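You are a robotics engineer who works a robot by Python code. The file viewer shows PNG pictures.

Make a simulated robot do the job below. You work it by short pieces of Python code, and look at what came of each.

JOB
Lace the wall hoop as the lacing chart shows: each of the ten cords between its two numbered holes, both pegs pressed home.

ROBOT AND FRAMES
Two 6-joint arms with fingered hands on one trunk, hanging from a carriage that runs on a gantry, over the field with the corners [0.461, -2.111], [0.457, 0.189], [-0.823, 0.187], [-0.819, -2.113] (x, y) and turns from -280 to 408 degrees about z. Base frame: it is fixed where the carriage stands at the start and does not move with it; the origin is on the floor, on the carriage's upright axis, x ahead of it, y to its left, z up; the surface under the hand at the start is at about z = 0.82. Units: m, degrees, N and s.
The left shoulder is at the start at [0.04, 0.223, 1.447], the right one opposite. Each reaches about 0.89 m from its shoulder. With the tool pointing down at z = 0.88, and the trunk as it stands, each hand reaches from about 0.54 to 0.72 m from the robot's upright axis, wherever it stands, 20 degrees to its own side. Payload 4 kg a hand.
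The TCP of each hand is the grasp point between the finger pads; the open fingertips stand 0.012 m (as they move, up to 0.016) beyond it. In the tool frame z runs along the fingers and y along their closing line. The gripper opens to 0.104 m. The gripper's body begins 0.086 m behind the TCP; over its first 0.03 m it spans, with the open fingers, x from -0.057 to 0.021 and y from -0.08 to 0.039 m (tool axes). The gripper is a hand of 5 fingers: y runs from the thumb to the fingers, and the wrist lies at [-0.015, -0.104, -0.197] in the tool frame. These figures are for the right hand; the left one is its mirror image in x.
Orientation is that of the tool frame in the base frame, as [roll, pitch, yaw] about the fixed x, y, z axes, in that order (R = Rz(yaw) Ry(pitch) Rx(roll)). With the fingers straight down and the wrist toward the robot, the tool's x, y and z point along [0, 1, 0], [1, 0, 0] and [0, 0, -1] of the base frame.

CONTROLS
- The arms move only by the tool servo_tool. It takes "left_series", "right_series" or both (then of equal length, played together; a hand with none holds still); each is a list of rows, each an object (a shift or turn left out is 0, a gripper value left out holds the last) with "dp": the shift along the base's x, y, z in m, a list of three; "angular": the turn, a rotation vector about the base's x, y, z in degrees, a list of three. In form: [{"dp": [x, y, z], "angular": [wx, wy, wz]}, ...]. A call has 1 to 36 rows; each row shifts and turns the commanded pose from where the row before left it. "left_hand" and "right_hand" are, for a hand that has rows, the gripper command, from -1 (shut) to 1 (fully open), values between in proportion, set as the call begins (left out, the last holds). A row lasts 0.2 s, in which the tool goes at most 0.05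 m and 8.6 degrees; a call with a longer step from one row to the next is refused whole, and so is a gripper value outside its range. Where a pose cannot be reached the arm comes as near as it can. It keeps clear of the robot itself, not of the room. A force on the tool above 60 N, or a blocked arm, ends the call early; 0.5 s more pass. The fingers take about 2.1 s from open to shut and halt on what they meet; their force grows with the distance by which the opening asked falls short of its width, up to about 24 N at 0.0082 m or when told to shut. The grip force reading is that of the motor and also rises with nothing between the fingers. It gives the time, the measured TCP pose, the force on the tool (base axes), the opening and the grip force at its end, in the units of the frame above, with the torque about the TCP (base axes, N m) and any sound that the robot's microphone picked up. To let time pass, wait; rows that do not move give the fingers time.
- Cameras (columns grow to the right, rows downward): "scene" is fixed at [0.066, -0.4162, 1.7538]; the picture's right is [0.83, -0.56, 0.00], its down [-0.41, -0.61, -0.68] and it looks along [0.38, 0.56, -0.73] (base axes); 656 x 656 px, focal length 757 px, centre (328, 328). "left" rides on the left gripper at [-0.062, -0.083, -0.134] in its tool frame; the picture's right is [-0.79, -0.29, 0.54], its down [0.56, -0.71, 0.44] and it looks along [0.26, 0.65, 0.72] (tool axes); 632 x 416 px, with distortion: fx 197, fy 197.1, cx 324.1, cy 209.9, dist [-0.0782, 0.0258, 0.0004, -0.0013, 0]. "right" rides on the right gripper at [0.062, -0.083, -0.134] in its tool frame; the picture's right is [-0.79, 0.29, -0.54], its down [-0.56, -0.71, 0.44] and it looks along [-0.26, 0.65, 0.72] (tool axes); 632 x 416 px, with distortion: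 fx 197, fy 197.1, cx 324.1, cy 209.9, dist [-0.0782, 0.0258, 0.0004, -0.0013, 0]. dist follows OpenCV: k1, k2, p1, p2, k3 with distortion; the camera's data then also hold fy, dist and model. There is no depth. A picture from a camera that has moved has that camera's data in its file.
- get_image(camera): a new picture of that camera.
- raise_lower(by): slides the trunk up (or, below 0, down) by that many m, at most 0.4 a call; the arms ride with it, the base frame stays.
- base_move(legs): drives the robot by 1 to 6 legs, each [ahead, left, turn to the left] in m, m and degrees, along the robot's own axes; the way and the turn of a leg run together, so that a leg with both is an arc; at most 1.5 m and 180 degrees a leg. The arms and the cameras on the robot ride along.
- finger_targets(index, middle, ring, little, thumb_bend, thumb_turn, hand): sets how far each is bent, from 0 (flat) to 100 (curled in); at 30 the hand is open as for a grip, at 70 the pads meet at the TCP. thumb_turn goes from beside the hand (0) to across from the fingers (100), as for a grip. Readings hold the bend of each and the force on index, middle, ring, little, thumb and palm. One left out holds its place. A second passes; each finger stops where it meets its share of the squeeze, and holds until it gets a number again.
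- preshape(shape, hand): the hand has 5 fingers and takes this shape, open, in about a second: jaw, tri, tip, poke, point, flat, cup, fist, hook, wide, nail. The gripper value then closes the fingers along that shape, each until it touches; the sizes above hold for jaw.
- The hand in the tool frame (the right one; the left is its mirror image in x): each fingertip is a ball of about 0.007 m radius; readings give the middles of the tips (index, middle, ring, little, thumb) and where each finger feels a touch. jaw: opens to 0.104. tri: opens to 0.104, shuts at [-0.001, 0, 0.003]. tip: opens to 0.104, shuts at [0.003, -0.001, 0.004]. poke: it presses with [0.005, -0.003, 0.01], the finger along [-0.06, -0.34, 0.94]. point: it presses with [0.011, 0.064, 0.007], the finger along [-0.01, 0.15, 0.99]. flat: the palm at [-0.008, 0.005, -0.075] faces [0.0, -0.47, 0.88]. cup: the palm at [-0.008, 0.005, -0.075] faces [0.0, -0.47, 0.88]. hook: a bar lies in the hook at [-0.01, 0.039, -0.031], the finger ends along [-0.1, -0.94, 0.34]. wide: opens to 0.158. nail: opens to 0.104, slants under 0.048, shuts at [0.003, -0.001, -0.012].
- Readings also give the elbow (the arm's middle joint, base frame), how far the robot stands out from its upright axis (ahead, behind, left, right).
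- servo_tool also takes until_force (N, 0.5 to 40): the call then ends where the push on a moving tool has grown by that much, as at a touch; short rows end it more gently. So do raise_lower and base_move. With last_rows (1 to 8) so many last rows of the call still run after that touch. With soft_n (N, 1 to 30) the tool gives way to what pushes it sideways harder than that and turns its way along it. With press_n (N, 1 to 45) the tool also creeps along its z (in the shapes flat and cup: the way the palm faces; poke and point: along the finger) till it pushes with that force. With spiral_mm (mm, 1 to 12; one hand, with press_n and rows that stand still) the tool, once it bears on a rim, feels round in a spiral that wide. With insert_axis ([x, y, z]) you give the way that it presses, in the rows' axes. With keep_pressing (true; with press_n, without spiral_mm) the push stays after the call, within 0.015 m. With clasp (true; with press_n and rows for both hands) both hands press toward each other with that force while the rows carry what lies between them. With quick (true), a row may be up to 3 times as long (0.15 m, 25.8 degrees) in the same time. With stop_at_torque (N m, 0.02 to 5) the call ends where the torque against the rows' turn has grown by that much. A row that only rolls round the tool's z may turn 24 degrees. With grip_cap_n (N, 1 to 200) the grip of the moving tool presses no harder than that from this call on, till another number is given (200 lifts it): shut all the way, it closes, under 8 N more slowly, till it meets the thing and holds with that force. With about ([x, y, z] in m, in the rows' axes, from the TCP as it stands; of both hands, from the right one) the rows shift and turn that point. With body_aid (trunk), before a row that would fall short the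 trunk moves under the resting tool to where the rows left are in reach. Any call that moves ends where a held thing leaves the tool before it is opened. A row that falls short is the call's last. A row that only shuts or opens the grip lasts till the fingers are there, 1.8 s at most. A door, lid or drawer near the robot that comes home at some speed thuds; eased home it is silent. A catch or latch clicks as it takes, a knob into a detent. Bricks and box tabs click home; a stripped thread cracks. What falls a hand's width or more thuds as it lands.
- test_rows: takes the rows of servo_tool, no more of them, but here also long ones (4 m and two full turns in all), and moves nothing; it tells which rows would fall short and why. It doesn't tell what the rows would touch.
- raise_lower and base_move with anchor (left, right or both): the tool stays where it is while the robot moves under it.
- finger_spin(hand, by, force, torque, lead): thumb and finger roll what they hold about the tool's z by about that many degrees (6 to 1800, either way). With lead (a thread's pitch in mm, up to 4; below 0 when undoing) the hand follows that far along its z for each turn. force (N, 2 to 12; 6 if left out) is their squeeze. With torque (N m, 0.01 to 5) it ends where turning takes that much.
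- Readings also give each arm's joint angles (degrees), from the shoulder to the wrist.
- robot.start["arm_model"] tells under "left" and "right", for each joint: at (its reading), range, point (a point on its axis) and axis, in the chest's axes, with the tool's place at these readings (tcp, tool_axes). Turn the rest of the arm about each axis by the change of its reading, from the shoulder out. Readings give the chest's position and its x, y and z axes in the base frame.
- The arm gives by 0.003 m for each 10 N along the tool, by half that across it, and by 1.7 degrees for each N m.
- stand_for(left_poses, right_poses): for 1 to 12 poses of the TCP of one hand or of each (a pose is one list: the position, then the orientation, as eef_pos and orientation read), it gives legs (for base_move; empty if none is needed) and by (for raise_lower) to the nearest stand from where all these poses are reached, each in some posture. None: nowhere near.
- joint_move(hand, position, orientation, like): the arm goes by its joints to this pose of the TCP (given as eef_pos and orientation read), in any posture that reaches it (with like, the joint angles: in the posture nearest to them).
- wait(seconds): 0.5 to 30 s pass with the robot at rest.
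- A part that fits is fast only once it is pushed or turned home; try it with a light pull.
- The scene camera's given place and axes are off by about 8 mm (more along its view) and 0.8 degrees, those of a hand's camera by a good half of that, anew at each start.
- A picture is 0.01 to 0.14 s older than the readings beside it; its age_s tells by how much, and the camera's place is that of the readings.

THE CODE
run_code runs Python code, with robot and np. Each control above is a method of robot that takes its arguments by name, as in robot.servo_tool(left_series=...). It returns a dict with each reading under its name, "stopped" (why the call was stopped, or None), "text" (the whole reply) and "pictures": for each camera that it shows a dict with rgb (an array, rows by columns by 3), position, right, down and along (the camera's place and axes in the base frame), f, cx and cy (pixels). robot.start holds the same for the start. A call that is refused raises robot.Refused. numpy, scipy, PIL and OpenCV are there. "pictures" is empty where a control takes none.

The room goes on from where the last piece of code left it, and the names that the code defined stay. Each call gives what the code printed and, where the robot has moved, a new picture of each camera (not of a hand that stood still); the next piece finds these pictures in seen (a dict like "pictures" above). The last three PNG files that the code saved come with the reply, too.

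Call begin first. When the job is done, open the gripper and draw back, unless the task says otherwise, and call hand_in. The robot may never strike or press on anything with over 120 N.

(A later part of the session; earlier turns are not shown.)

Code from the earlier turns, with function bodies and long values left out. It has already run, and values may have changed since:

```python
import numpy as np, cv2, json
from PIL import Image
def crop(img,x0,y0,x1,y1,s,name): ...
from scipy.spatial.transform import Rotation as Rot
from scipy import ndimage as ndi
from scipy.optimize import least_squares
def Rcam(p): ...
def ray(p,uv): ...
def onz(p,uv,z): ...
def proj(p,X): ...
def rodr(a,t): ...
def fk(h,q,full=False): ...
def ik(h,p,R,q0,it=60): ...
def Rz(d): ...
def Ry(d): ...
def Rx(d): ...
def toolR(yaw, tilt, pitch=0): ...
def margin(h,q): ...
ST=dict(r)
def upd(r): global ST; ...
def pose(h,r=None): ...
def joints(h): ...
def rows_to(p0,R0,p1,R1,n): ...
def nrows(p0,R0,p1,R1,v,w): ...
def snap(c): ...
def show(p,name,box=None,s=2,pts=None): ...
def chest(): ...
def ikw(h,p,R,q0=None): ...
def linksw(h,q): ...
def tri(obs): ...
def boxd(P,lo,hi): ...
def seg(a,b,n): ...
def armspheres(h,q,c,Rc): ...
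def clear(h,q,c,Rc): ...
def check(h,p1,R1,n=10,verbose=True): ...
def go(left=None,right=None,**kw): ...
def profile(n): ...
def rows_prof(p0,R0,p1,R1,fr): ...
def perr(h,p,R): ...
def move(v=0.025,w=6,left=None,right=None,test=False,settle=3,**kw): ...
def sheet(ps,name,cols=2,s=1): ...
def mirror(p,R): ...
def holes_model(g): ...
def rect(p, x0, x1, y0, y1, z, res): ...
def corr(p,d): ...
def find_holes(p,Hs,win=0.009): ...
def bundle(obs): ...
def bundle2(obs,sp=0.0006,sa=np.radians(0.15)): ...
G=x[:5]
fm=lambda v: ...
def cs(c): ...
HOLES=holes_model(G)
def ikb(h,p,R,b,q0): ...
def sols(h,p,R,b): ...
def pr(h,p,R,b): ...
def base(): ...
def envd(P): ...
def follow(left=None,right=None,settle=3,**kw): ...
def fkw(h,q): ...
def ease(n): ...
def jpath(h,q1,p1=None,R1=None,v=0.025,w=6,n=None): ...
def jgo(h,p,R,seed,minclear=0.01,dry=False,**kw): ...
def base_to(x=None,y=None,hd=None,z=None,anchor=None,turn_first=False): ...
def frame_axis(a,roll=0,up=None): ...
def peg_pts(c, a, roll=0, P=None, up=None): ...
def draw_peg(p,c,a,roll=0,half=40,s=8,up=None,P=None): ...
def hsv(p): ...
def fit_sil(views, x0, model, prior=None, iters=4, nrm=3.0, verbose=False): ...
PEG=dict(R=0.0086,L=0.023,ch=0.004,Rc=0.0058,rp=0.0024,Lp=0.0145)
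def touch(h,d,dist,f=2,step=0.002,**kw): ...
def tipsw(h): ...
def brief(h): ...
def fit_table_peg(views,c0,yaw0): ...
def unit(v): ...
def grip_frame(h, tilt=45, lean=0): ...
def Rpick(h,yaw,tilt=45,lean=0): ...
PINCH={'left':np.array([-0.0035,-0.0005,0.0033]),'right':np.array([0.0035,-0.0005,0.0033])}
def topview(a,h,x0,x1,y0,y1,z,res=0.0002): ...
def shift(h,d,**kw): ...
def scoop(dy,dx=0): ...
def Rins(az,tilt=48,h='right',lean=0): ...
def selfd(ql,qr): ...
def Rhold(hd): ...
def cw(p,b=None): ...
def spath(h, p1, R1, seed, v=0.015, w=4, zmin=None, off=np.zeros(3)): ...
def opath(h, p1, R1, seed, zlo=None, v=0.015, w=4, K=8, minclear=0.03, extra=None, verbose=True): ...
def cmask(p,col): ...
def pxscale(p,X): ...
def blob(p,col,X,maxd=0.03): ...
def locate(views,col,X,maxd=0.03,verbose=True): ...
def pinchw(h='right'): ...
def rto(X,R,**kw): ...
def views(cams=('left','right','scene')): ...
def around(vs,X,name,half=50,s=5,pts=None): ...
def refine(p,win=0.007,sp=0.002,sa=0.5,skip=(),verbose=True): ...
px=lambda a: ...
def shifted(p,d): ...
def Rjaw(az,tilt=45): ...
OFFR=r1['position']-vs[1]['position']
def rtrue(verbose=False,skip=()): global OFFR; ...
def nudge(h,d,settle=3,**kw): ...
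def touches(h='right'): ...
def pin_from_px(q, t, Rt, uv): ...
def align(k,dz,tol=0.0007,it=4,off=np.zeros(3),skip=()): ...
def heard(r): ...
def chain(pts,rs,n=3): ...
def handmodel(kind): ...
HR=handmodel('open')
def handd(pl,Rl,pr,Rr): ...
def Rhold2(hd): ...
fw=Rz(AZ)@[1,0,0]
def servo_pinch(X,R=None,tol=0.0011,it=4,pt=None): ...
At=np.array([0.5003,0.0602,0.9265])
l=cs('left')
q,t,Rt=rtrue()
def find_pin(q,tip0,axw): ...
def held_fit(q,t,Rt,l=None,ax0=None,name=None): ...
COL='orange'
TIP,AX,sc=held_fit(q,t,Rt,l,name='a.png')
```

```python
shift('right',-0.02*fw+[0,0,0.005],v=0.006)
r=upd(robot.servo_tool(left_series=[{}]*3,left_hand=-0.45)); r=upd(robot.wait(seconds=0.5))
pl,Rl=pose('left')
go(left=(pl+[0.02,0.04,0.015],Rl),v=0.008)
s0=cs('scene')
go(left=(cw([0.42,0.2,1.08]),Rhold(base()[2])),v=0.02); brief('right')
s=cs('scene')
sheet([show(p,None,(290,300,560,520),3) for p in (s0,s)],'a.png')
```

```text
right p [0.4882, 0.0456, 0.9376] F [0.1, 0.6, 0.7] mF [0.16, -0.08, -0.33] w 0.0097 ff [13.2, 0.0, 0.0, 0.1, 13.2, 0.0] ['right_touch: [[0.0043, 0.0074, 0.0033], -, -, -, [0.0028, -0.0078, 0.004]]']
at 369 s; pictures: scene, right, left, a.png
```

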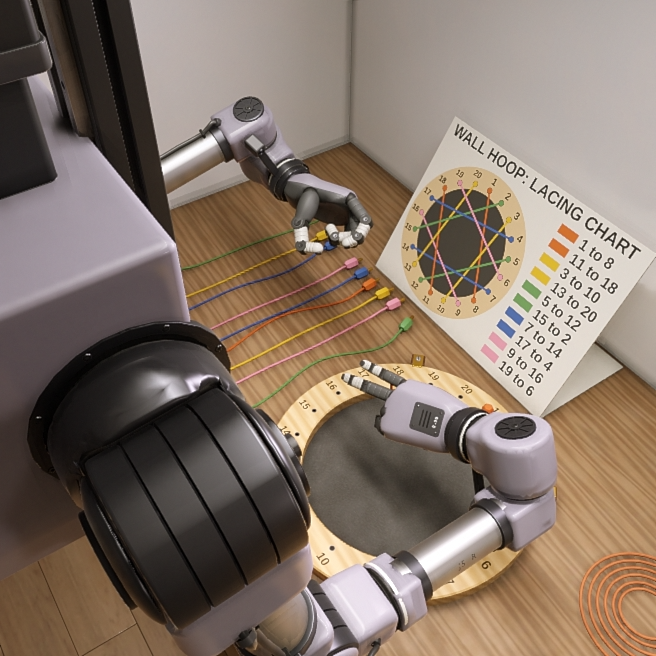

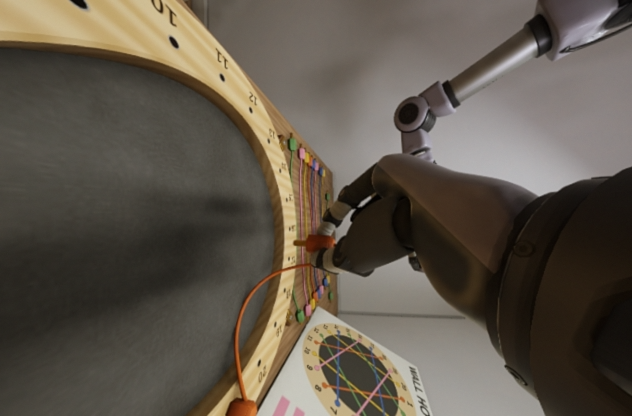

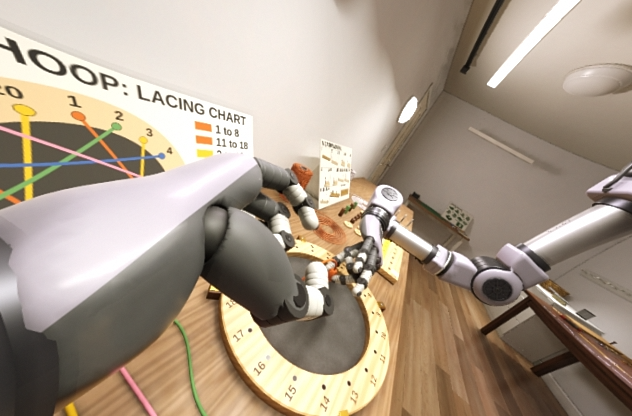

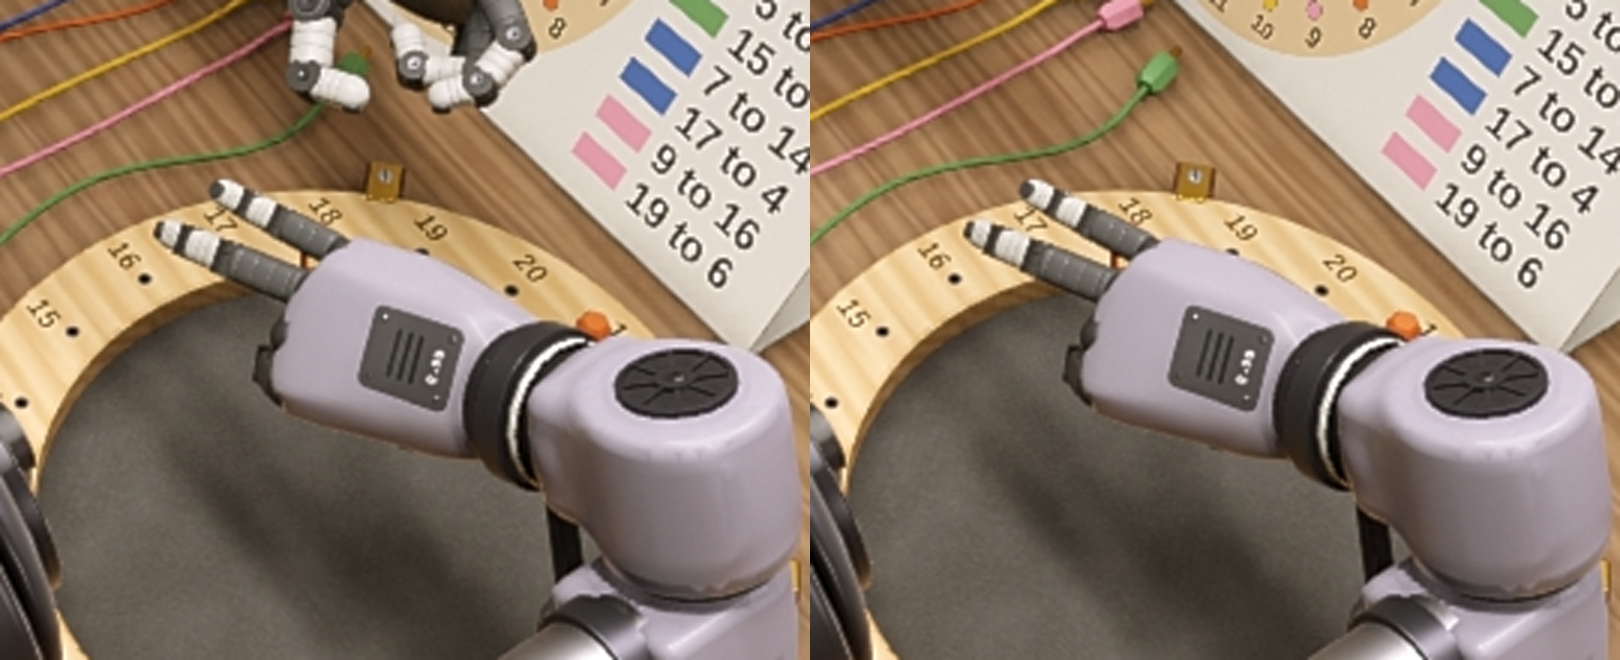

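```python
def Rup(az,ax):
    R0=Rins(az,45); a=R0@ax; v=np.cross(a,[0,0,-1.]); return Rot.from_rotvec(unit(v)*np.arcsin(min(1,np.linalg.norm(v)))).as_matrix()@R0 if np.linalg.norm(v)>1e-6 else R0
def over_hole(k,az,dz=0.016,left=None):
    global TIP,AX
    R=Rup(az,AX); p,_=pose('right'); tgt=HOLES[k-1]+[0,0,dz]-OFFR-R@TIP
    hi=tgt.copy(); hi[2]=max(p[2],tgt[2]+0.035)
    go(right=(hi,R),left=None if left is None else left[0],v=0.015,w=4)
    go(right=(tgt,R),left=None if left is None else left[1],v=0.008)
    q,t,Rt=rtrue(True,skip=DONE); TIP,AX,sc=held_fit(q,t,Rt,None,ax0=AX); print('  tip-hole mm',((t+Rt@TIP-HOLES[k-1])*1000).round(1),joints('right').round())
    return q,t,Rt
DONE=[1]
q,t,Rt=over_hole(8,25); brief('right')
sheet([draw_peg(q,t+Rt@(TIP-AX*0.026),Rt@AX,half=35,s=9),show(q,None,np.r_[proj(q,HOLES[7])[0]-35,proj(q,HOLES[7])[0]+35],9,proj(q,HOLES))],'a.png')
```

```text
OFF right [-0.0005 -0.0022 -0.0021] [-0.2  0.2 -0.3] []
right holes [5, 6, 7, 8, 9, 10, 11] shift [ 0.8 -1.3 -0.9] [-0.02 -0.04 -0.06] rms 0.04
  held: pin score 0.69 edges [26] cost 0.17 axis [-0.001  0.01  -1.   ] grip-centre mm [ 1.8 -1.2  0.7]
  tip-hole mm [ 0.9 -0.5 16.4] [-28.  16. 100. -98.  58.  32.]
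right p [0.388, -0.1015, 0.8888] F [0.1, 0.3, -0.3] mF [0.17, 0.09, -0.21] w 0.0097 ff [13.0, 0.1, 0.1, 0.1, 13.1, 0.0] ['right_touch: [[0.0046, 0.0063, 0.0027], -, -, -, [0.0025, -0.0083, 0.0038]]']
at 375 s; pictures: scene, right, a.png
```

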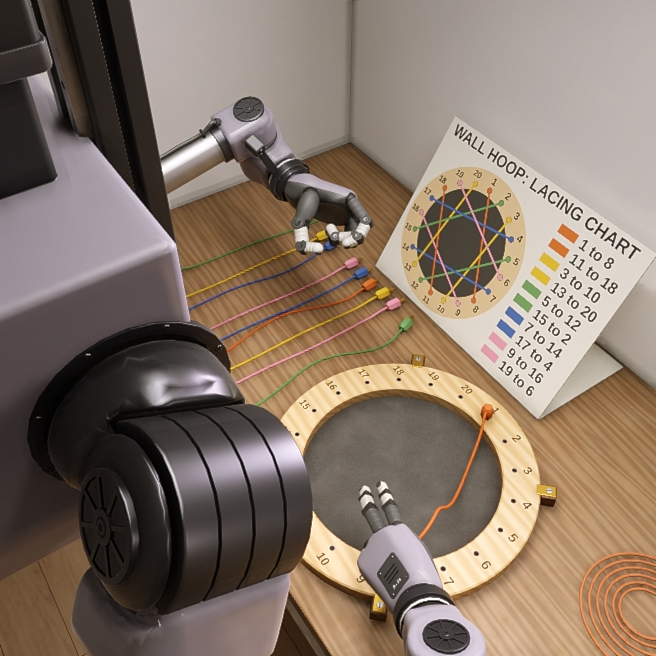

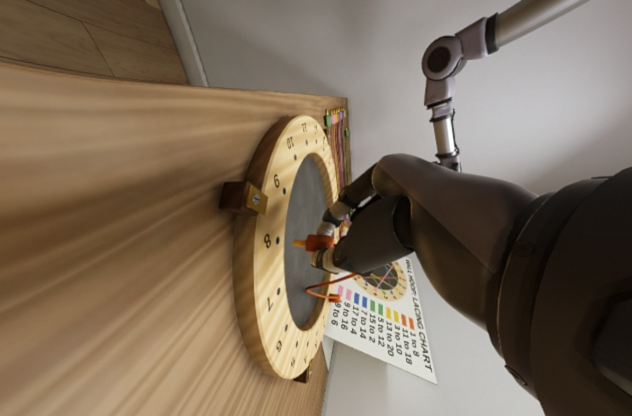

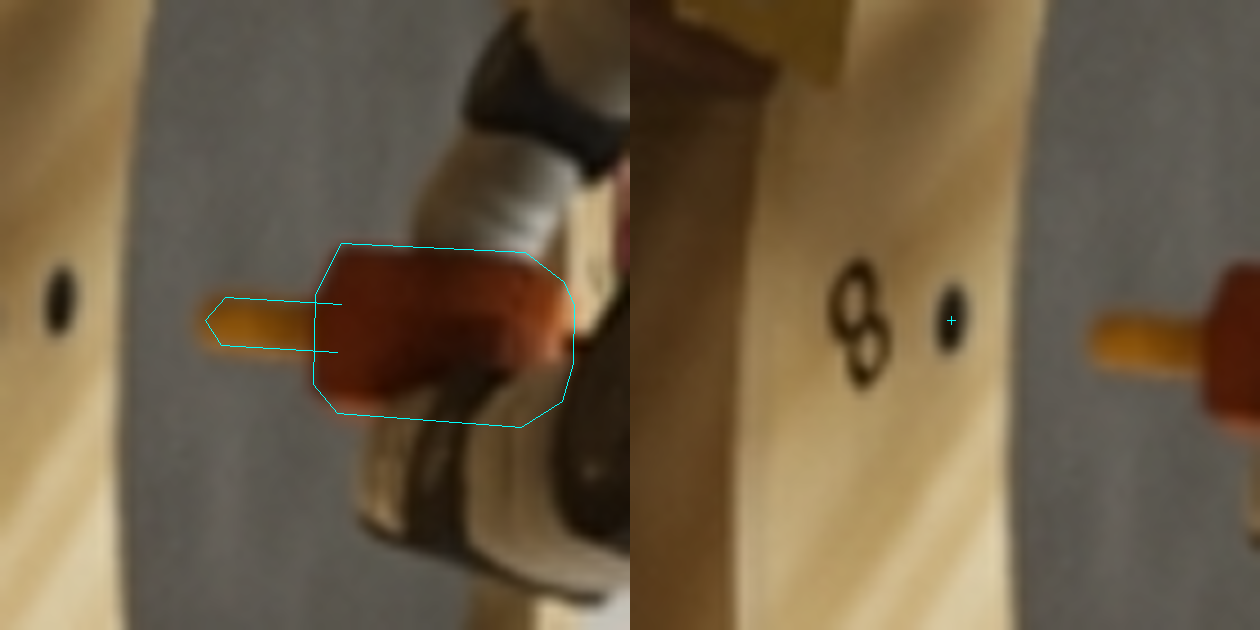

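```python
def tipdepth(k):
    q,t,Rt=rtrue(skip=DONE+[k]); return (t+Rt@TIP-HOLES[k-1])*1000,q
def put_in(k,off=np.zeros(3)):
    q0,t,Rt=servo_pinch(HOLES[k-1]+[0,0,0.005]+off,pt=TIP,tol=0.0009)
    r=touch('right',[0,0,-1],0.018,5,step=0.0008); snap_=bool(heard(r))
    d,q1=tipdepth(k); print('  after first push',d.round(1),ST['right_contact_force'],heard(r))
    return d,[q0,q1],snap_
d,ims,sn=put_in(8)
if d[2]<-5 and not sn:
    r=touch('right',[0,0,-1],0.007,11,step=0.0008); brief('right'); d,q=tipdepth(8); print(d,heard(r)); ims.append(q)
around(ims,HOLES[7]+[0,0,0.014],'a.png',28,9,HOLES[7])
```

```text
servo err mm [-0.4  0.2 -0.2] steps 2
STOPPED: stopped in row 21 (right hand): the force on the tool changed by as much as was asked; the commanded pose now lies on the row's line, as far along as the tool got
  after first push [-0.1  0.9 -7.5] [-1.2, -1.1, 1.6] []
right p [0.388, -0.0993, 0.8632] F [-1.1, -2.4, 10.0] mF [0.17, -0.13, 0.01] w 0.0095 ff [13.8, 0.0, 0.0, 0.1, 14.3, 0.0] ['right_touch: [[0.0057, 0.0067, 0.0015], -, -, -, [0.0001, -0.0078, 0.0044]]']
[ -0.0445   1.0529 -10.043 ] []
at 384 s; pictures: scene, right, a.png
```

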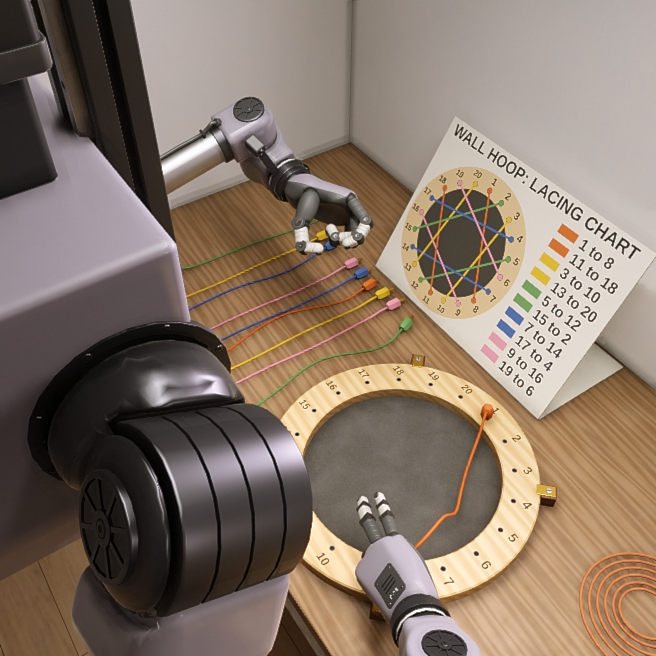

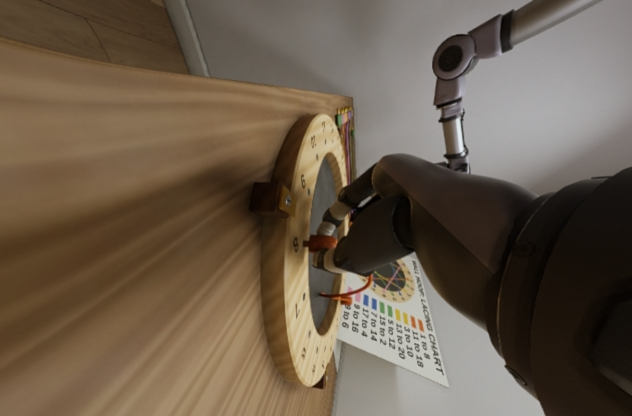

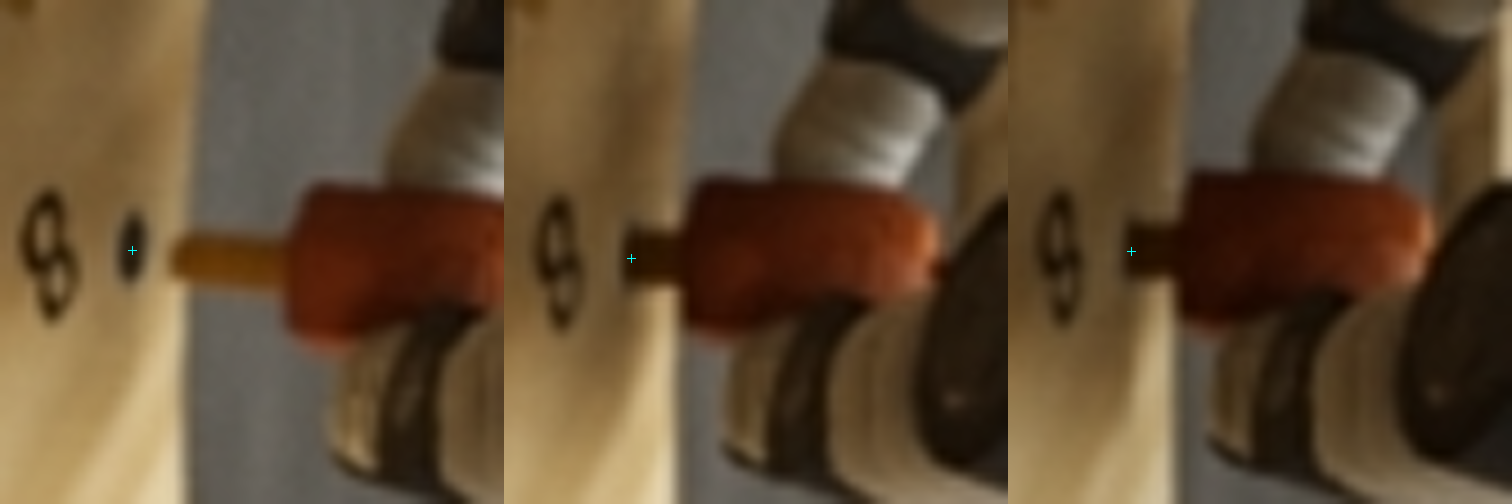

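```python
ims=[]
for i in range(4):
    r=nudge('right',[0,0,-0.002],settle=3); d,q=tipdepth(8); print(d.round(1),ST['right_mean force'],ST['right_finger forces'],heard(r)); ims.append(q)
    if heard(r) or ST['right_mean force'][2]>17: break
around(ims,HOLES[7]+[0,0,0.014],'a.png',28,7,HOLES[7])
```

```text
[ -0.3   0.9 -13.1] [-0.81, -0.05, 8.88] [13.9, 0.0, 0.0, 0.1, 13.6, 0.0] []
[ -0.6   1.  -16. ] [-1.22, -0.27, 7.6] [13.8, 0.0, 0.0, 0.0, 13.7, 0.0] []
[ -1.3   0.2 -17.1] [-0.5, -0.06, 6.1] [13.7, 0.1, 0.0, 0.1, 13.6, 0.0] ['heard: snap']
at 387 s; pictures: scene, right, a.png
```

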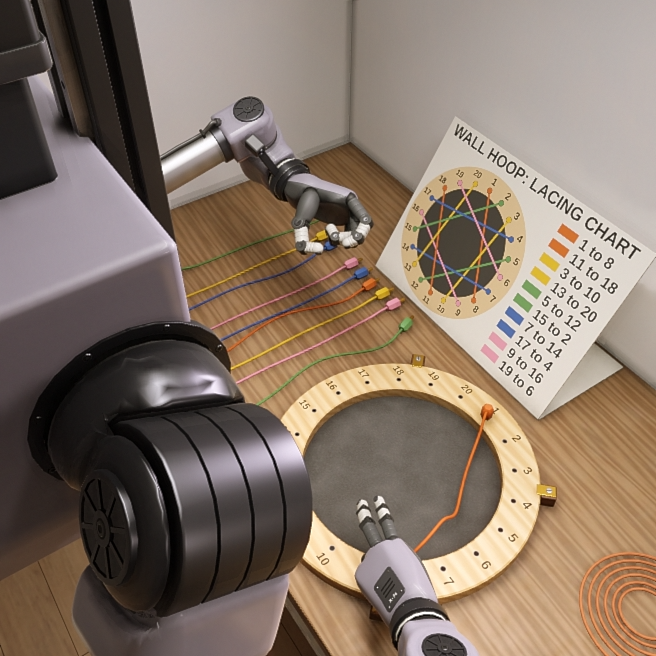

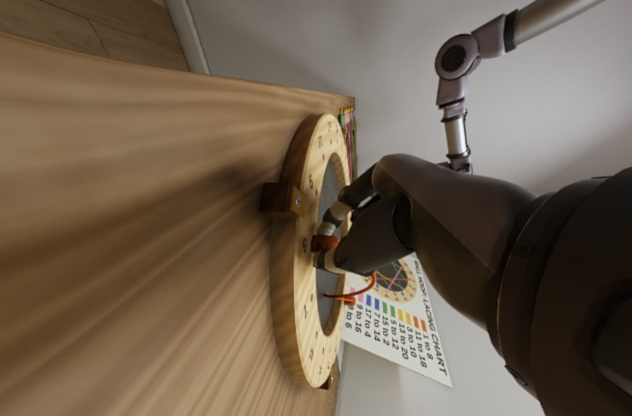

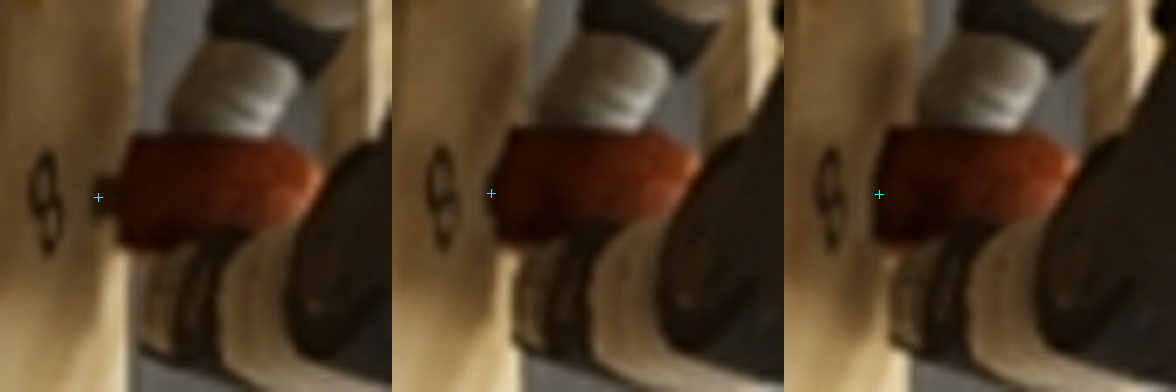

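```python
r=nudge('right',[0,0,-0.002],settle=3); d,q=tipdepth(8); print(d.round(1),ST['right_mean force'],ST['right_finger forces'],ST['right_touch'],heard(r))
def let_go(az):
    r=upd(robot.finger_targets(index=60,thumb_bend=61,hand='right')); r=upd(robot.wait(seconds=0.5)); print('  open',ST['right_fingertips'][0],ST['right_fingertips'][4],ST['right_finger forces'])
    nudge('right',[0,0,0.008],settle=0)
    f=Rz(az+15)@[1,0,0]
    q,t,Rt=rtrue(skip=DONE)
    shift('right',-0.035*f+[0,0,0.012],v=0.008)
    return q
DONE.append(8)
q=let_go(25)
q2,t,Rt=rtrue(skip=DONE)
shift('right',[-0.02,-0.03,0.09],v=0.02)
s=cs('scene')
sheet([draw_peg(p,HOLES[7]+[0,0,0.0115],[0,0,-1],half=25,s=9) for p in (q,q2)]+[show(s,None,(300,380,560,620),2)],'a.png',3)
```

```text
[ -1.2   0.7 -18.2] [-0.1, -1.58, 7.15] [12.8, 0.0, 0.0, 0.0, 14.4, 0.1] [[0.0053, 0.0071, 0.0017], None, None, None, [-0.0004, -0.0083, 0.0044]] []
  open [0.0081, 0.0223, 0.0014] [-0.0036, -0.0289, 0.0032] [0.1, 0.0, 0.0, 0.0, 14.6, 0.0]
at 395 s; pictures: scene, right, a.png
```

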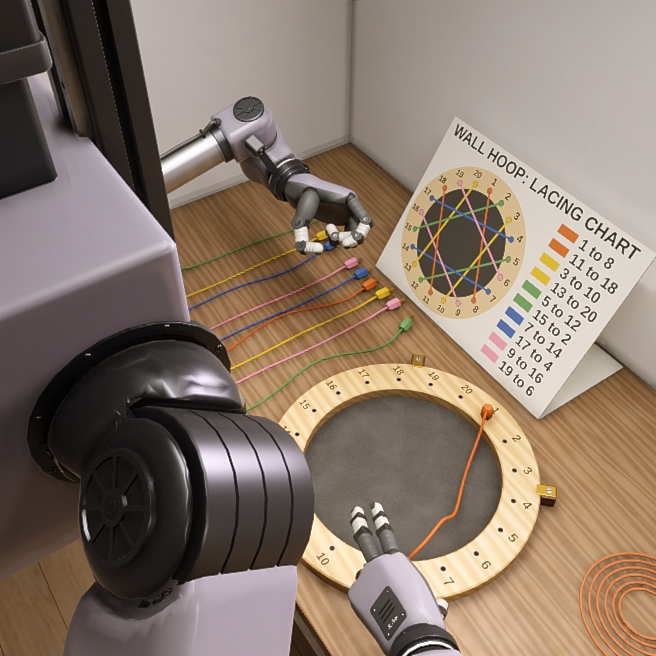

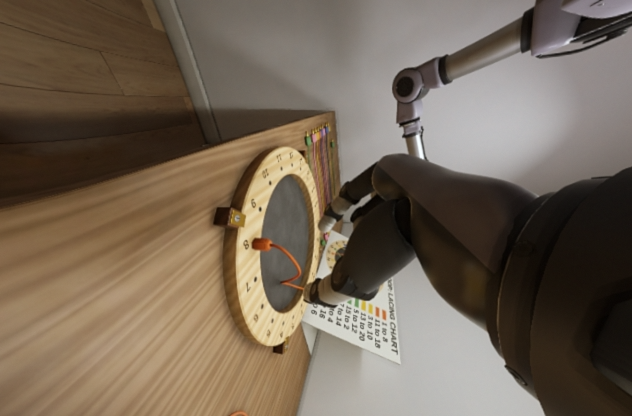

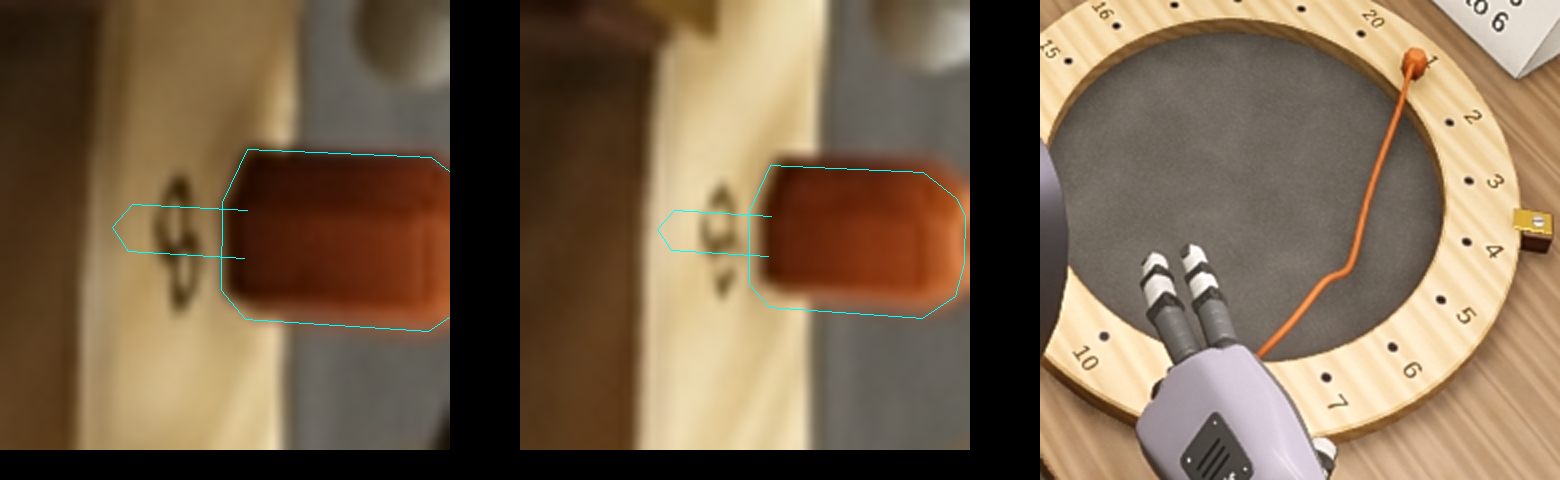

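```python
b=(0.0,0.07,0,1.42)
for p,ts in [([0.565,0.40,0.815],[0]),([0.55,0.40,0.93],[0,-15,-30]),([0.54,0.40,1.03],[-15,-30,-45,-60]),([0.54,0.40,1.13],[-30,-45,-60,-75])]:
    print(p)
    for t in ts:
        row=''
        for yaw in [90,70,50,30,10,-10,-30]:
            q,ok,c,Rc=ikb('left',p,toolR(yaw,t),b,[0,20,100,20,-80,yaw+20]); row+='%5d/%3d'%(margin('left',q),100*clear('left',q,c,Rc)[0]) if ok else '        .'
        print('  ',t,row)
def peg_clear(k,psi,done):
    R=Rins(psi,45); p=HOLES[k-1]+[0,0,0.012]-R@PINCH['right']; P=HR[0]@R.T+p; best=1
    for j in done:
        if j==k: continue
        dh=np.linalg.norm(P[:,:2]-HOLES[j-1][:2],axis=1); dz=P[:,2]-(G[2]+0.027)
        best=min(best,(np.hypot(np.maximum(dh-0.009,0),np.maximum(dz,0))-HR[1]).min())
    return best
done=[1,8]
print('     ',*['%4d'%a for a in range(-10,91,10)])
for k in [18,11,3,10,20,13,5,12,2,15,14,7,17,4,16,9,19,6]:
    print('%4d '%k,*['%4d'%min(99,1000*peg_clear(k,a,done)) for a in range(-10,91,10)]); done.append(k)
```

```text
[0.565, 0.4, 0.815]
   0     4/  2    4/  2    6/  2    9/  2   12/  2   16/  2   20/  2
[0.55, 0.4, 0.93]
   0     2/ 13    3/ 13    5/ 13    9/ 13   14/ 13   20/ 13   24/ 13
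   -15     2/ 13    5/ 13    9/ 13   15/ 13   22/ 13   27/ 13   29/ 13
   -30     2/ 13    7/ 13   14/ 13   22/ 13   29/ 13   32/ 13   31/ 13
[0.54, 0.4, 1.03]
   -15     0/ 22    4/ 22    9/ 22   18/ 22   26/ 21   33/ 19   29/ 16
   -30     0/ 22    6/ 22   16/ 23   27/ 22   36/ 18   39/ 15   27/ 13
   -45     0/ 22    8/ 22   21/ 22   34/ 19   43/ 14   43/ 11   22/ 10
   -60     2/ 19   11/ 20   24/ 20   38/ 17   46/ 12   41/  9   16/  8
[0.54, 0.4, 1.13]
   -30         .    5/ 21   18/ 22   23/ 23   28/ 18   34/ 15   20/ 13
   -45         .    8/ 22   21/ 24   23/ 19   32/ 14   40/ 11   19/ 10
   -60         .   11/ 24   22/ 24   26/ 16   38/ 12   42/  9   15/  8
   -75     1/ 24   13/ 25   28/ 23   30/ 16   46/ 11   40/  8    9/  7
       -10    0   10   20   30   40   50   60   70   80   90
  18    99   99   99   89   80   73   67   61   43   25   16
  11    99   99   99   89   80   73   67   61   43   25   16
   3    34   31   33   38   46   57   68   78   81   80   76
  10     0    2    6   10   13   16   18   22   20   18   20
  20    14   10    5   -1   -7   -9   -8   -3    3   11   19
  13    35   27   21   19   18   21   18   18   31   39   38
   5    42   52   64   73   78   81   78   74   71   68   62
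  12     6    0   -6   -9   -9   -4    1    9   17   15   18
   2    -5   -9   -9   -5    0    7   15   23   19   15   10
  15    18   20   22   16   15   28   38   37   37   38   38
  14    -9   -6   -1    6   14   17   16   16   11    6    1
   7    15   10    5    1    0    0    1    5    9   12   15
  17    15   21   23   20   17   14   12    7    1   -5   -9
   4    -2    4   12   20   21   16   13    7    2    0    0
  16    11   16   15   17   14    8    3    0    0    0    0
   9     0    0    0    3    7    8    3   -3   -9   -9   -6
  19     6    1    0   -1    0   -2   -8   -9   -7   -2    4
   6    24   18   14    9    4    0    0    0    1    6    9
at 395 s; pictures: none, as the robot has not moved
```

```python
OFF0=np.array([0.0008,-0.0024,-0.0014])
def find_holes(p,Hs,win=0.009):
    out={}
    for k,X in enumerate(Hs):
        if k+1 in SKIP: continue
        uv=proj(p,X)[0]
        if not(6<uv[0]<p['rgb'].shape[1]-6 and 6<uv[1]<p['rgb'].shape[0]-6) or (X-p['position'])@p['along']<0.03: continue
        e=proj(p,X+np.array([[0.001,0,0],[0,0.001,0]]))-uv; sv=np.linalg.svd(e)[1]
        if sv[1]<0.2: continue
        im,xs,ys=rect(p,X[0]-win-0.008,X[0]+win+0.008,X[1]-win-0.008,X[1]+win+0.008,X[2],0.0004)
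        im=im.astype(float); s=im[...,0]+0.0; bg=np.median(s)
        if bg<65: continue
        f=ndi.gaussian_filter(s,4)-ndi.gaussian_filter(s,10); f[:20]=0;f[-20:]=0;f[:,:20]=0;f[:,-20:]=0
        i,j=np.unravel_index(f.argmin(),f.shape); I,J=np.mgrid[:s.shape[0],:s.shape[1]]
        for it in range(3):
            d=np.hypot(I-i,J-j); rm=(d>14)&(d<17); ring=s[rm]; b=np.median(ring)
            w=np.clip(b-s-0.25*(b-s[d<5].min()),0,None)*(d<14)
            if w.sum()<=0: break
            i,j=(w*I).sum()/w.sum(),(w*J).sum()/w.sum()
        if w.sum()<=0 or b-s[d<5].min()<0.25*b or np.percentile(ring,3)<0.72*b or b<65: continue
        col=np.median(im[rm],0); cen=im[d<4].mean(0)
        if not(0.62<col[1]/col[0]<1.01 and col[2]<0.93*col[0]): continue
        if (cen[0]-cen[2])>0.75*(col[0]-col[2])+8 or not 35<(w>0.3*w.max()).sum()<420: continue
        out[k]=proj(p,[xs[0]-i*0.0004,ys[0]-j*0.0004,X[2]])[0]
    return out
SKIP=set()
def refine(p,win=0.006,skip=(),verbose=True):
    global SKIP
    SKIP=set(skip)|set(DONE)
    if p['cam']=='right': p0=shifted(p,Rz(base()[2])@OFF0); sp=[0.001,0.001,0.0006]; sa=0.12
    elif p['cam']=='left': p0=corr(p,np.r_[0,0,0,np.radians([-0.13,-0.13,0])]); sp=[0.001,0.001,0.001]; sa=0.2
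    else: return p
    o=find_holes(p0,HOLES,win)
    if not o:
        if verbose: print(' ',p['cam'],'no holes')
        return p0
    Rc=Rcam(p0)
    f=lambda d:np.r_[(proj(corr(p0,d),HOLES[list(o)])-np.array(list(o.values()))).ravel()/0.22,(Rc@d[:3])/sp,d[3:]/np.radians(sa)]
    def rho(z):
        r=np.empty((3,len(z))); r[0]=np.log1p(z/4)*4; r[1]=1/(1+z/4); r[2]=-0.25/(1+z/4)**2; r[0,-6:]=z[-6:]; r[1,-6:]=1; r[2,-6:]=0; return r
    s=least_squares(f,np.zeros(6),loss='soft_l1',x_scale='jac'); s=least_squares(f,s.x,loss=rho,x_scale='jac'); q=corr(p0,s.x); q['nh']=len(o)
    if verbose: print(' ',p['cam'],'holes',[k+1 for k in o],'shift',((q['position']-p['position'])*1000).round(1),'res %.2f'%(np.median(np.abs(s.fun[:-6]))*.22))
    return q
def park_right():
    b=base(); go(right=(cw([0.36,-0.15,b[3]-0.42]),Rins(b[2]+35,45)),v=0.025)
def hover(yc,xp=0.566):
    print('base',base_to(0.0,min(0.18,yc-0.42),0,1.42))
    L,ok=opath('left',np.array([xp,yc,0.90]),toolR(90,0),[0,10,90,-20,-95,105],v=0.03,w=7,K=5); assert ok
    follow(left=L,left_hand=-0.76)
    go(left=([xp,yc,0.852],toolR(90,0)),v=0.012); r=upd(robot.wait(seconds=0.5))
    return cs('left')
def cord_at(a,col,x,yc,half=0.03):
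    im,xs,ys=rect(a,x-0.004,x+0.022,yc-half,yc+half,0.8225,0.0004); m=cmask({'rgb':im},col); P=[]
    for i in range(len(xs)):
        lb,n=ndi.label(m[i]); c=[ys[lb==k].mean() for k in range(1,n+1) if 5<=(lb==k).sum()<=18]
        if c: P.append((xs[i],min(c,key=lambda y:abs(y-yc))))
    P=np.array(P); 
    if len(P)<12: return None
    k=np.polyfit(P[:,0]-x,P[:,1],1); return k[1],np.degrees(np.arctan(k[0])),len(P)
r=upd(robot.finger_targets(index=58,thumb_bend=58,hand='right'))
park_right()
a=hover(0.385); print(joints('left'),ST['left_fingertips'][0],ST['left_fingertips'][4],tipsw('left')[[0,4]].mean(0),cord_at(a,'orange',0.57,0.385))
Image.fromarray(topview(a,'left',0.53,0.71,0.31,0.46,0.8225,0.0003)).save('a.png')
```

```text
base [ 0.0012 -0.0378  0.2     1.4188]
left opath n 23 margin 12 clear 0.107 table 17 zmin 0.900 x 0.43..0.62 [ 32.   4.  47. -34. -80.  94.]
OFF left [-0.0028 -0.0014 -0.0001] [-0.  -0.   0.3] []
[ 35.2   3.8  32.7 -36.2 -70.4 101. ] [-0.0072, 0.0134, -0.0121] [-0.0012, -0.0135, -0.0135] [0.5674 0.3835 0.8647] (np.float64(0.3954165604449788), np.float64(34.4759173032848), 42)
at 408 s; pictures: scene, right, left, a.png
```

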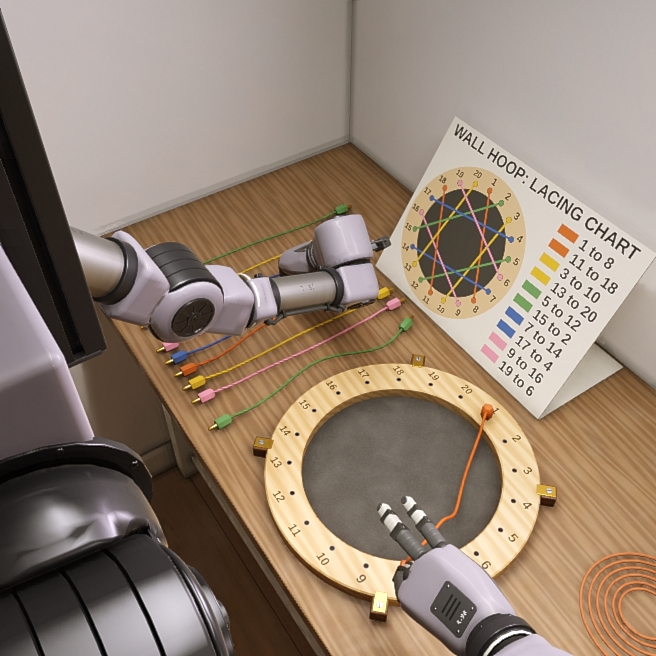

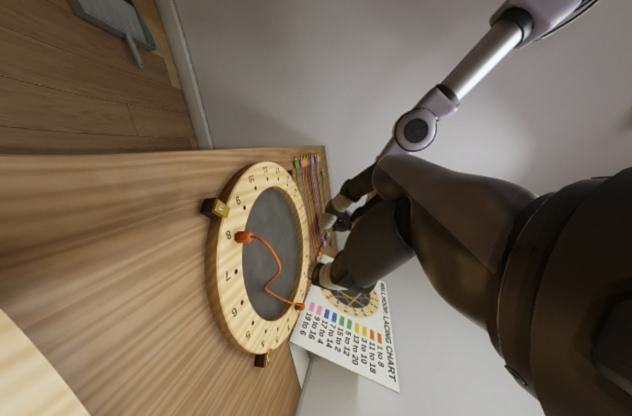

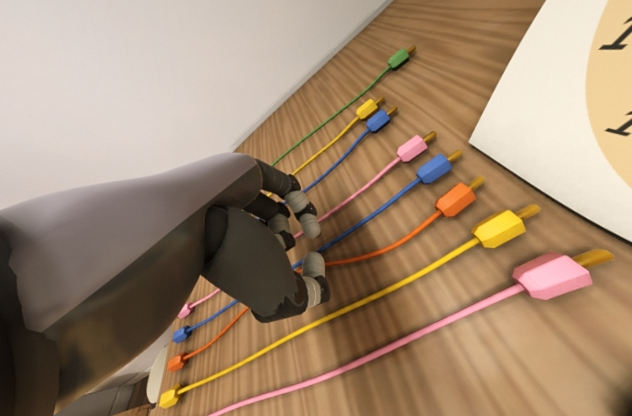

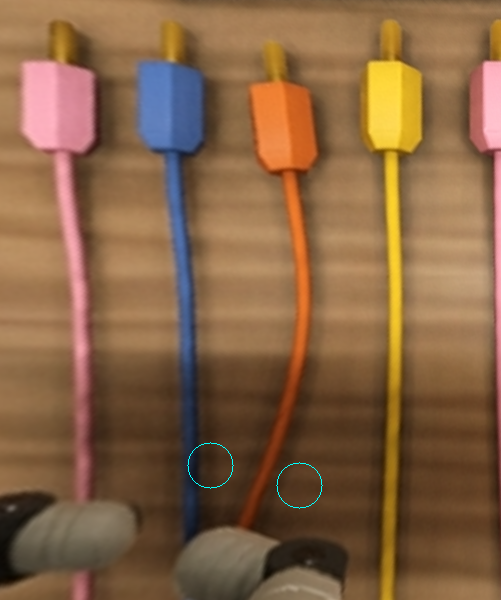

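```python
def cfeat(im,col):
    im=im.astype(float)+2; R_,G_,B_=im[...,0],im[...,1],im[...,2]
    return {'orange':(R_-G_)/(R_+G_),'yellow':(G_-B_)/(G_+B_)-np.clip((R_-G_)/(R_+G_)-0.15,0,1)*2,'green':(G_-R_)/(G_+R_)-np.clip((B_-G_)/(B_+G_),0,1)*3,'blue':(B_-R_)/(B_+R_),'pink':(B_-G_)/(B_+G_)-np.clip((B_-R_)/(B_+R_),0,1)*4}[col]
def cord_at(a,col,x,yc,sgn=1,half=0.022):
    x0,x1=sorted([x+sgn*0.0,x+sgn*0.02]); im,xs,ys=rect(a,x0,x1,yc-half-0.01,yc+half+0.01,0.8225,0.0004)
    f=cfeat(im,col); f=ndi.gaussian_filter(f,(2,2.5)); f=f-np.median(f,axis=1,keepdims=True); f[:,:25]=0; f[:,-25:]=0; P=[]
    for i in range(len(xs)):
        j=f[i].argmax()
        if f[i,j]>0.06: w=np.clip(f[i,j-10:j+11]-0.5*f[i,j],0,None); P.append((xs[i],(w*ys[j-10:j+11]).sum()/w.sum()))
    P=np.array(P)
    if len(P)<15: return None
    s=least_squares(lambda k:(k[0]+k[1]*(P[:,0]-x)-P[:,1])/0.0005,[np.median(P[:,1]),0],loss='cauchy')
    return round(float(s.x[0]),4),round(float(np.degrees(np.arctan(s.x[1]))),1),int((np.abs(s.fun)<2).sum())
print([cord_at(a,c,0.57,y) for c,y in [('orange',0.385),('blue',0.40),('yellow',0.34),('pink',0.43)]])
def hover(yc,xp=0.43,yaw=-90):
    if yaw==-90: bx,by,seed=xp-0.52,yc-0.30,[10,30,70,30,-80,-80]
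    else: bx,by,seed=xp-0.52,yc-0.42,[0,10,90,-20,-95,105]
    print('base',base_to(bx,min(0.18,by),0,1.42))
    L,ok=opath('left',np.array([xp,yc,0.90]),toolR(yaw,0),seed,v=0.03,w=7,K=5); assert ok
    follow(left=L,left_hand=-0.76)
    go(left=([xp,yc,0.852],toolR(yaw,0)),v=0.012); r=upd(robot.wait(seconds=0.5))
    return cs('left')
shift('left',[-0.02,0,0.09])
a=hover(0.375); print(joints('left'),tipsw('left')[[0,4]].mean(0),cord_at(a,'orange',0.425,0.375,-1))
Image.fromarray(topview(a,'left',0.28,0.46,0.30,0.45,0.8225,0.0003)).save('a.png')
```

```text
[(0.3797, -17.7, 51), (0.4029, 1.4, 51), (0.3427, -2.1, 51), (0.4347, 1.2, 51)]
base [-0.0904  0.078   0.5     1.4189]
left opath n 30 margin 13 clear 0.107 table 17 zmin 0.900 x 0.42..0.45 [ 30.  14.  64.  49. -97. -93.]
[  33.8   12.3   47.7   46.6  -89.1 -101.7] [0.4268 0.3764 0.8634] (0.3848, 15.0, 51)
at 421 s; pictures: scene, right, left, a.png
```

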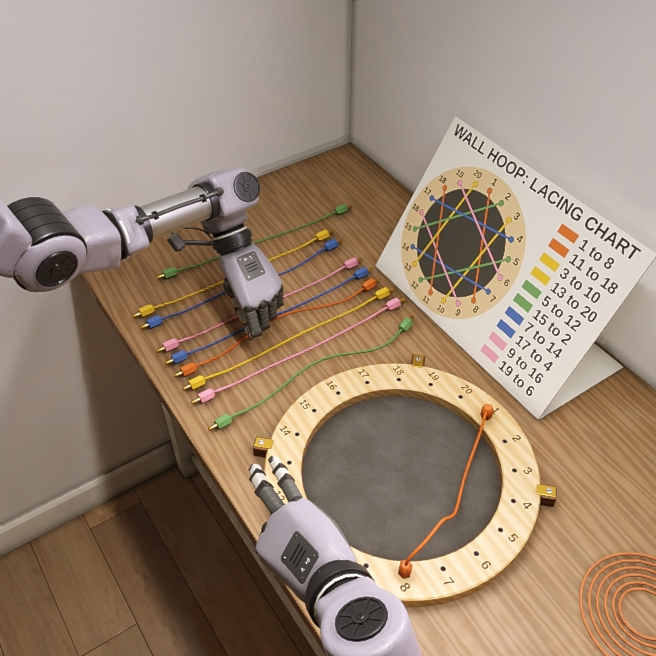

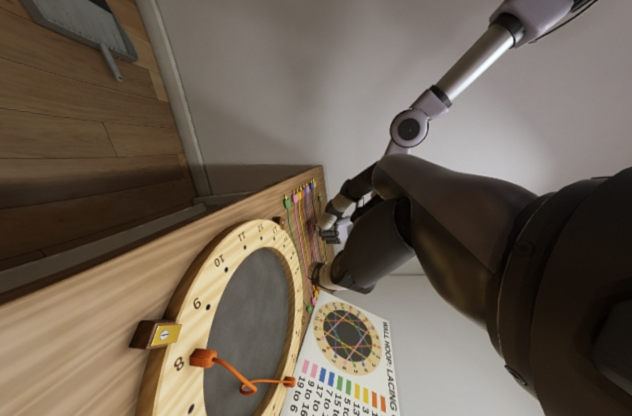

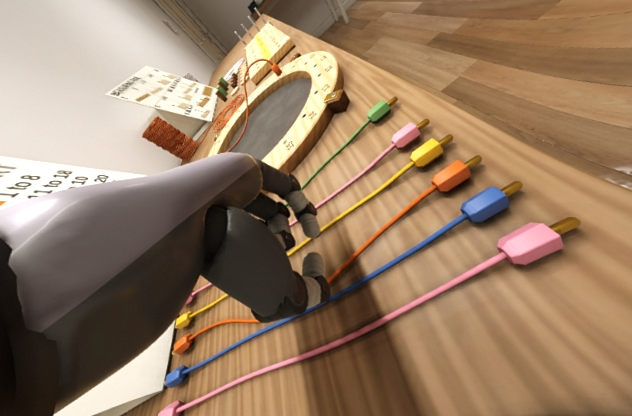

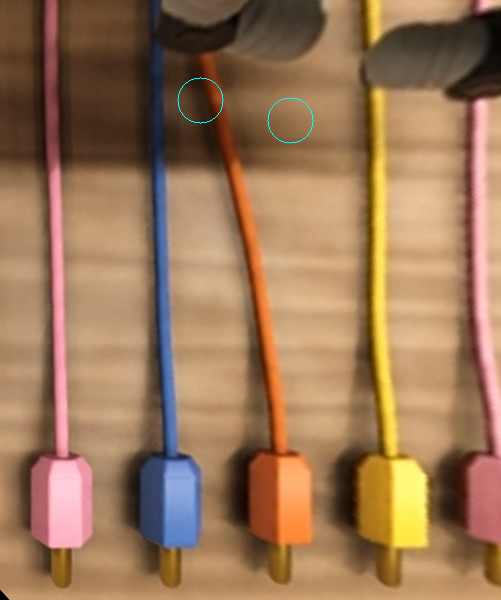

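```python
def scoop(x,y):
    t=tipsw('left')[[0,4]].mean(0)
    shift('left',[x-t[0],y-t[1],0.840-t[2]],v=0.012)
    t=tipsw('left')[[0,4]].mean(0)
    if abs(y-t[1])>0.0015: nudge('left',[0,y-t[1],0])
    r=robot.servo_tool(left_series=[{'dp':[0,0,-0.0015]}]*14,until_force=3); r['stopped']=None; upd(r)
    r=upd(robot.servo_tool(left_series=[{}]*4,press_n=3)); print('  down',tipsw('left')[[0,4]].round(4).tolist(),ST['left_finger forces'])
    r=upd(robot.servo_tool(left_series=[{}]*8,left_hand=-1,grip_cap_n=5,press_n=3))
    r=upd(robot.servo_tool(left_series=[{'dp':[0,0,0.008]}]*4+[{}]*2)); print('  lifted',ST['left_fingertips'][0],ST['left_fingertips'][4])
scoop(0.424,0.3825)
a0=cs('left'); s=cs('scene')
sheet([show(a0,None,(230,150,500,350),3),show(s,None,(130,250,330,450),3)],'a.png')
```

```text
down [[0.4198, 0.3696, 0.8271], [0.4258, 0.3965, 0.8287]] [0.0, 0.1, 0.0, 0.0, 0.7, 0.1]
  lifted [-0.0065, 0.0031, -0.012] [-0.0002, -0.0082, -0.0137]
at 431 s; pictures: scene, left, a.png
```

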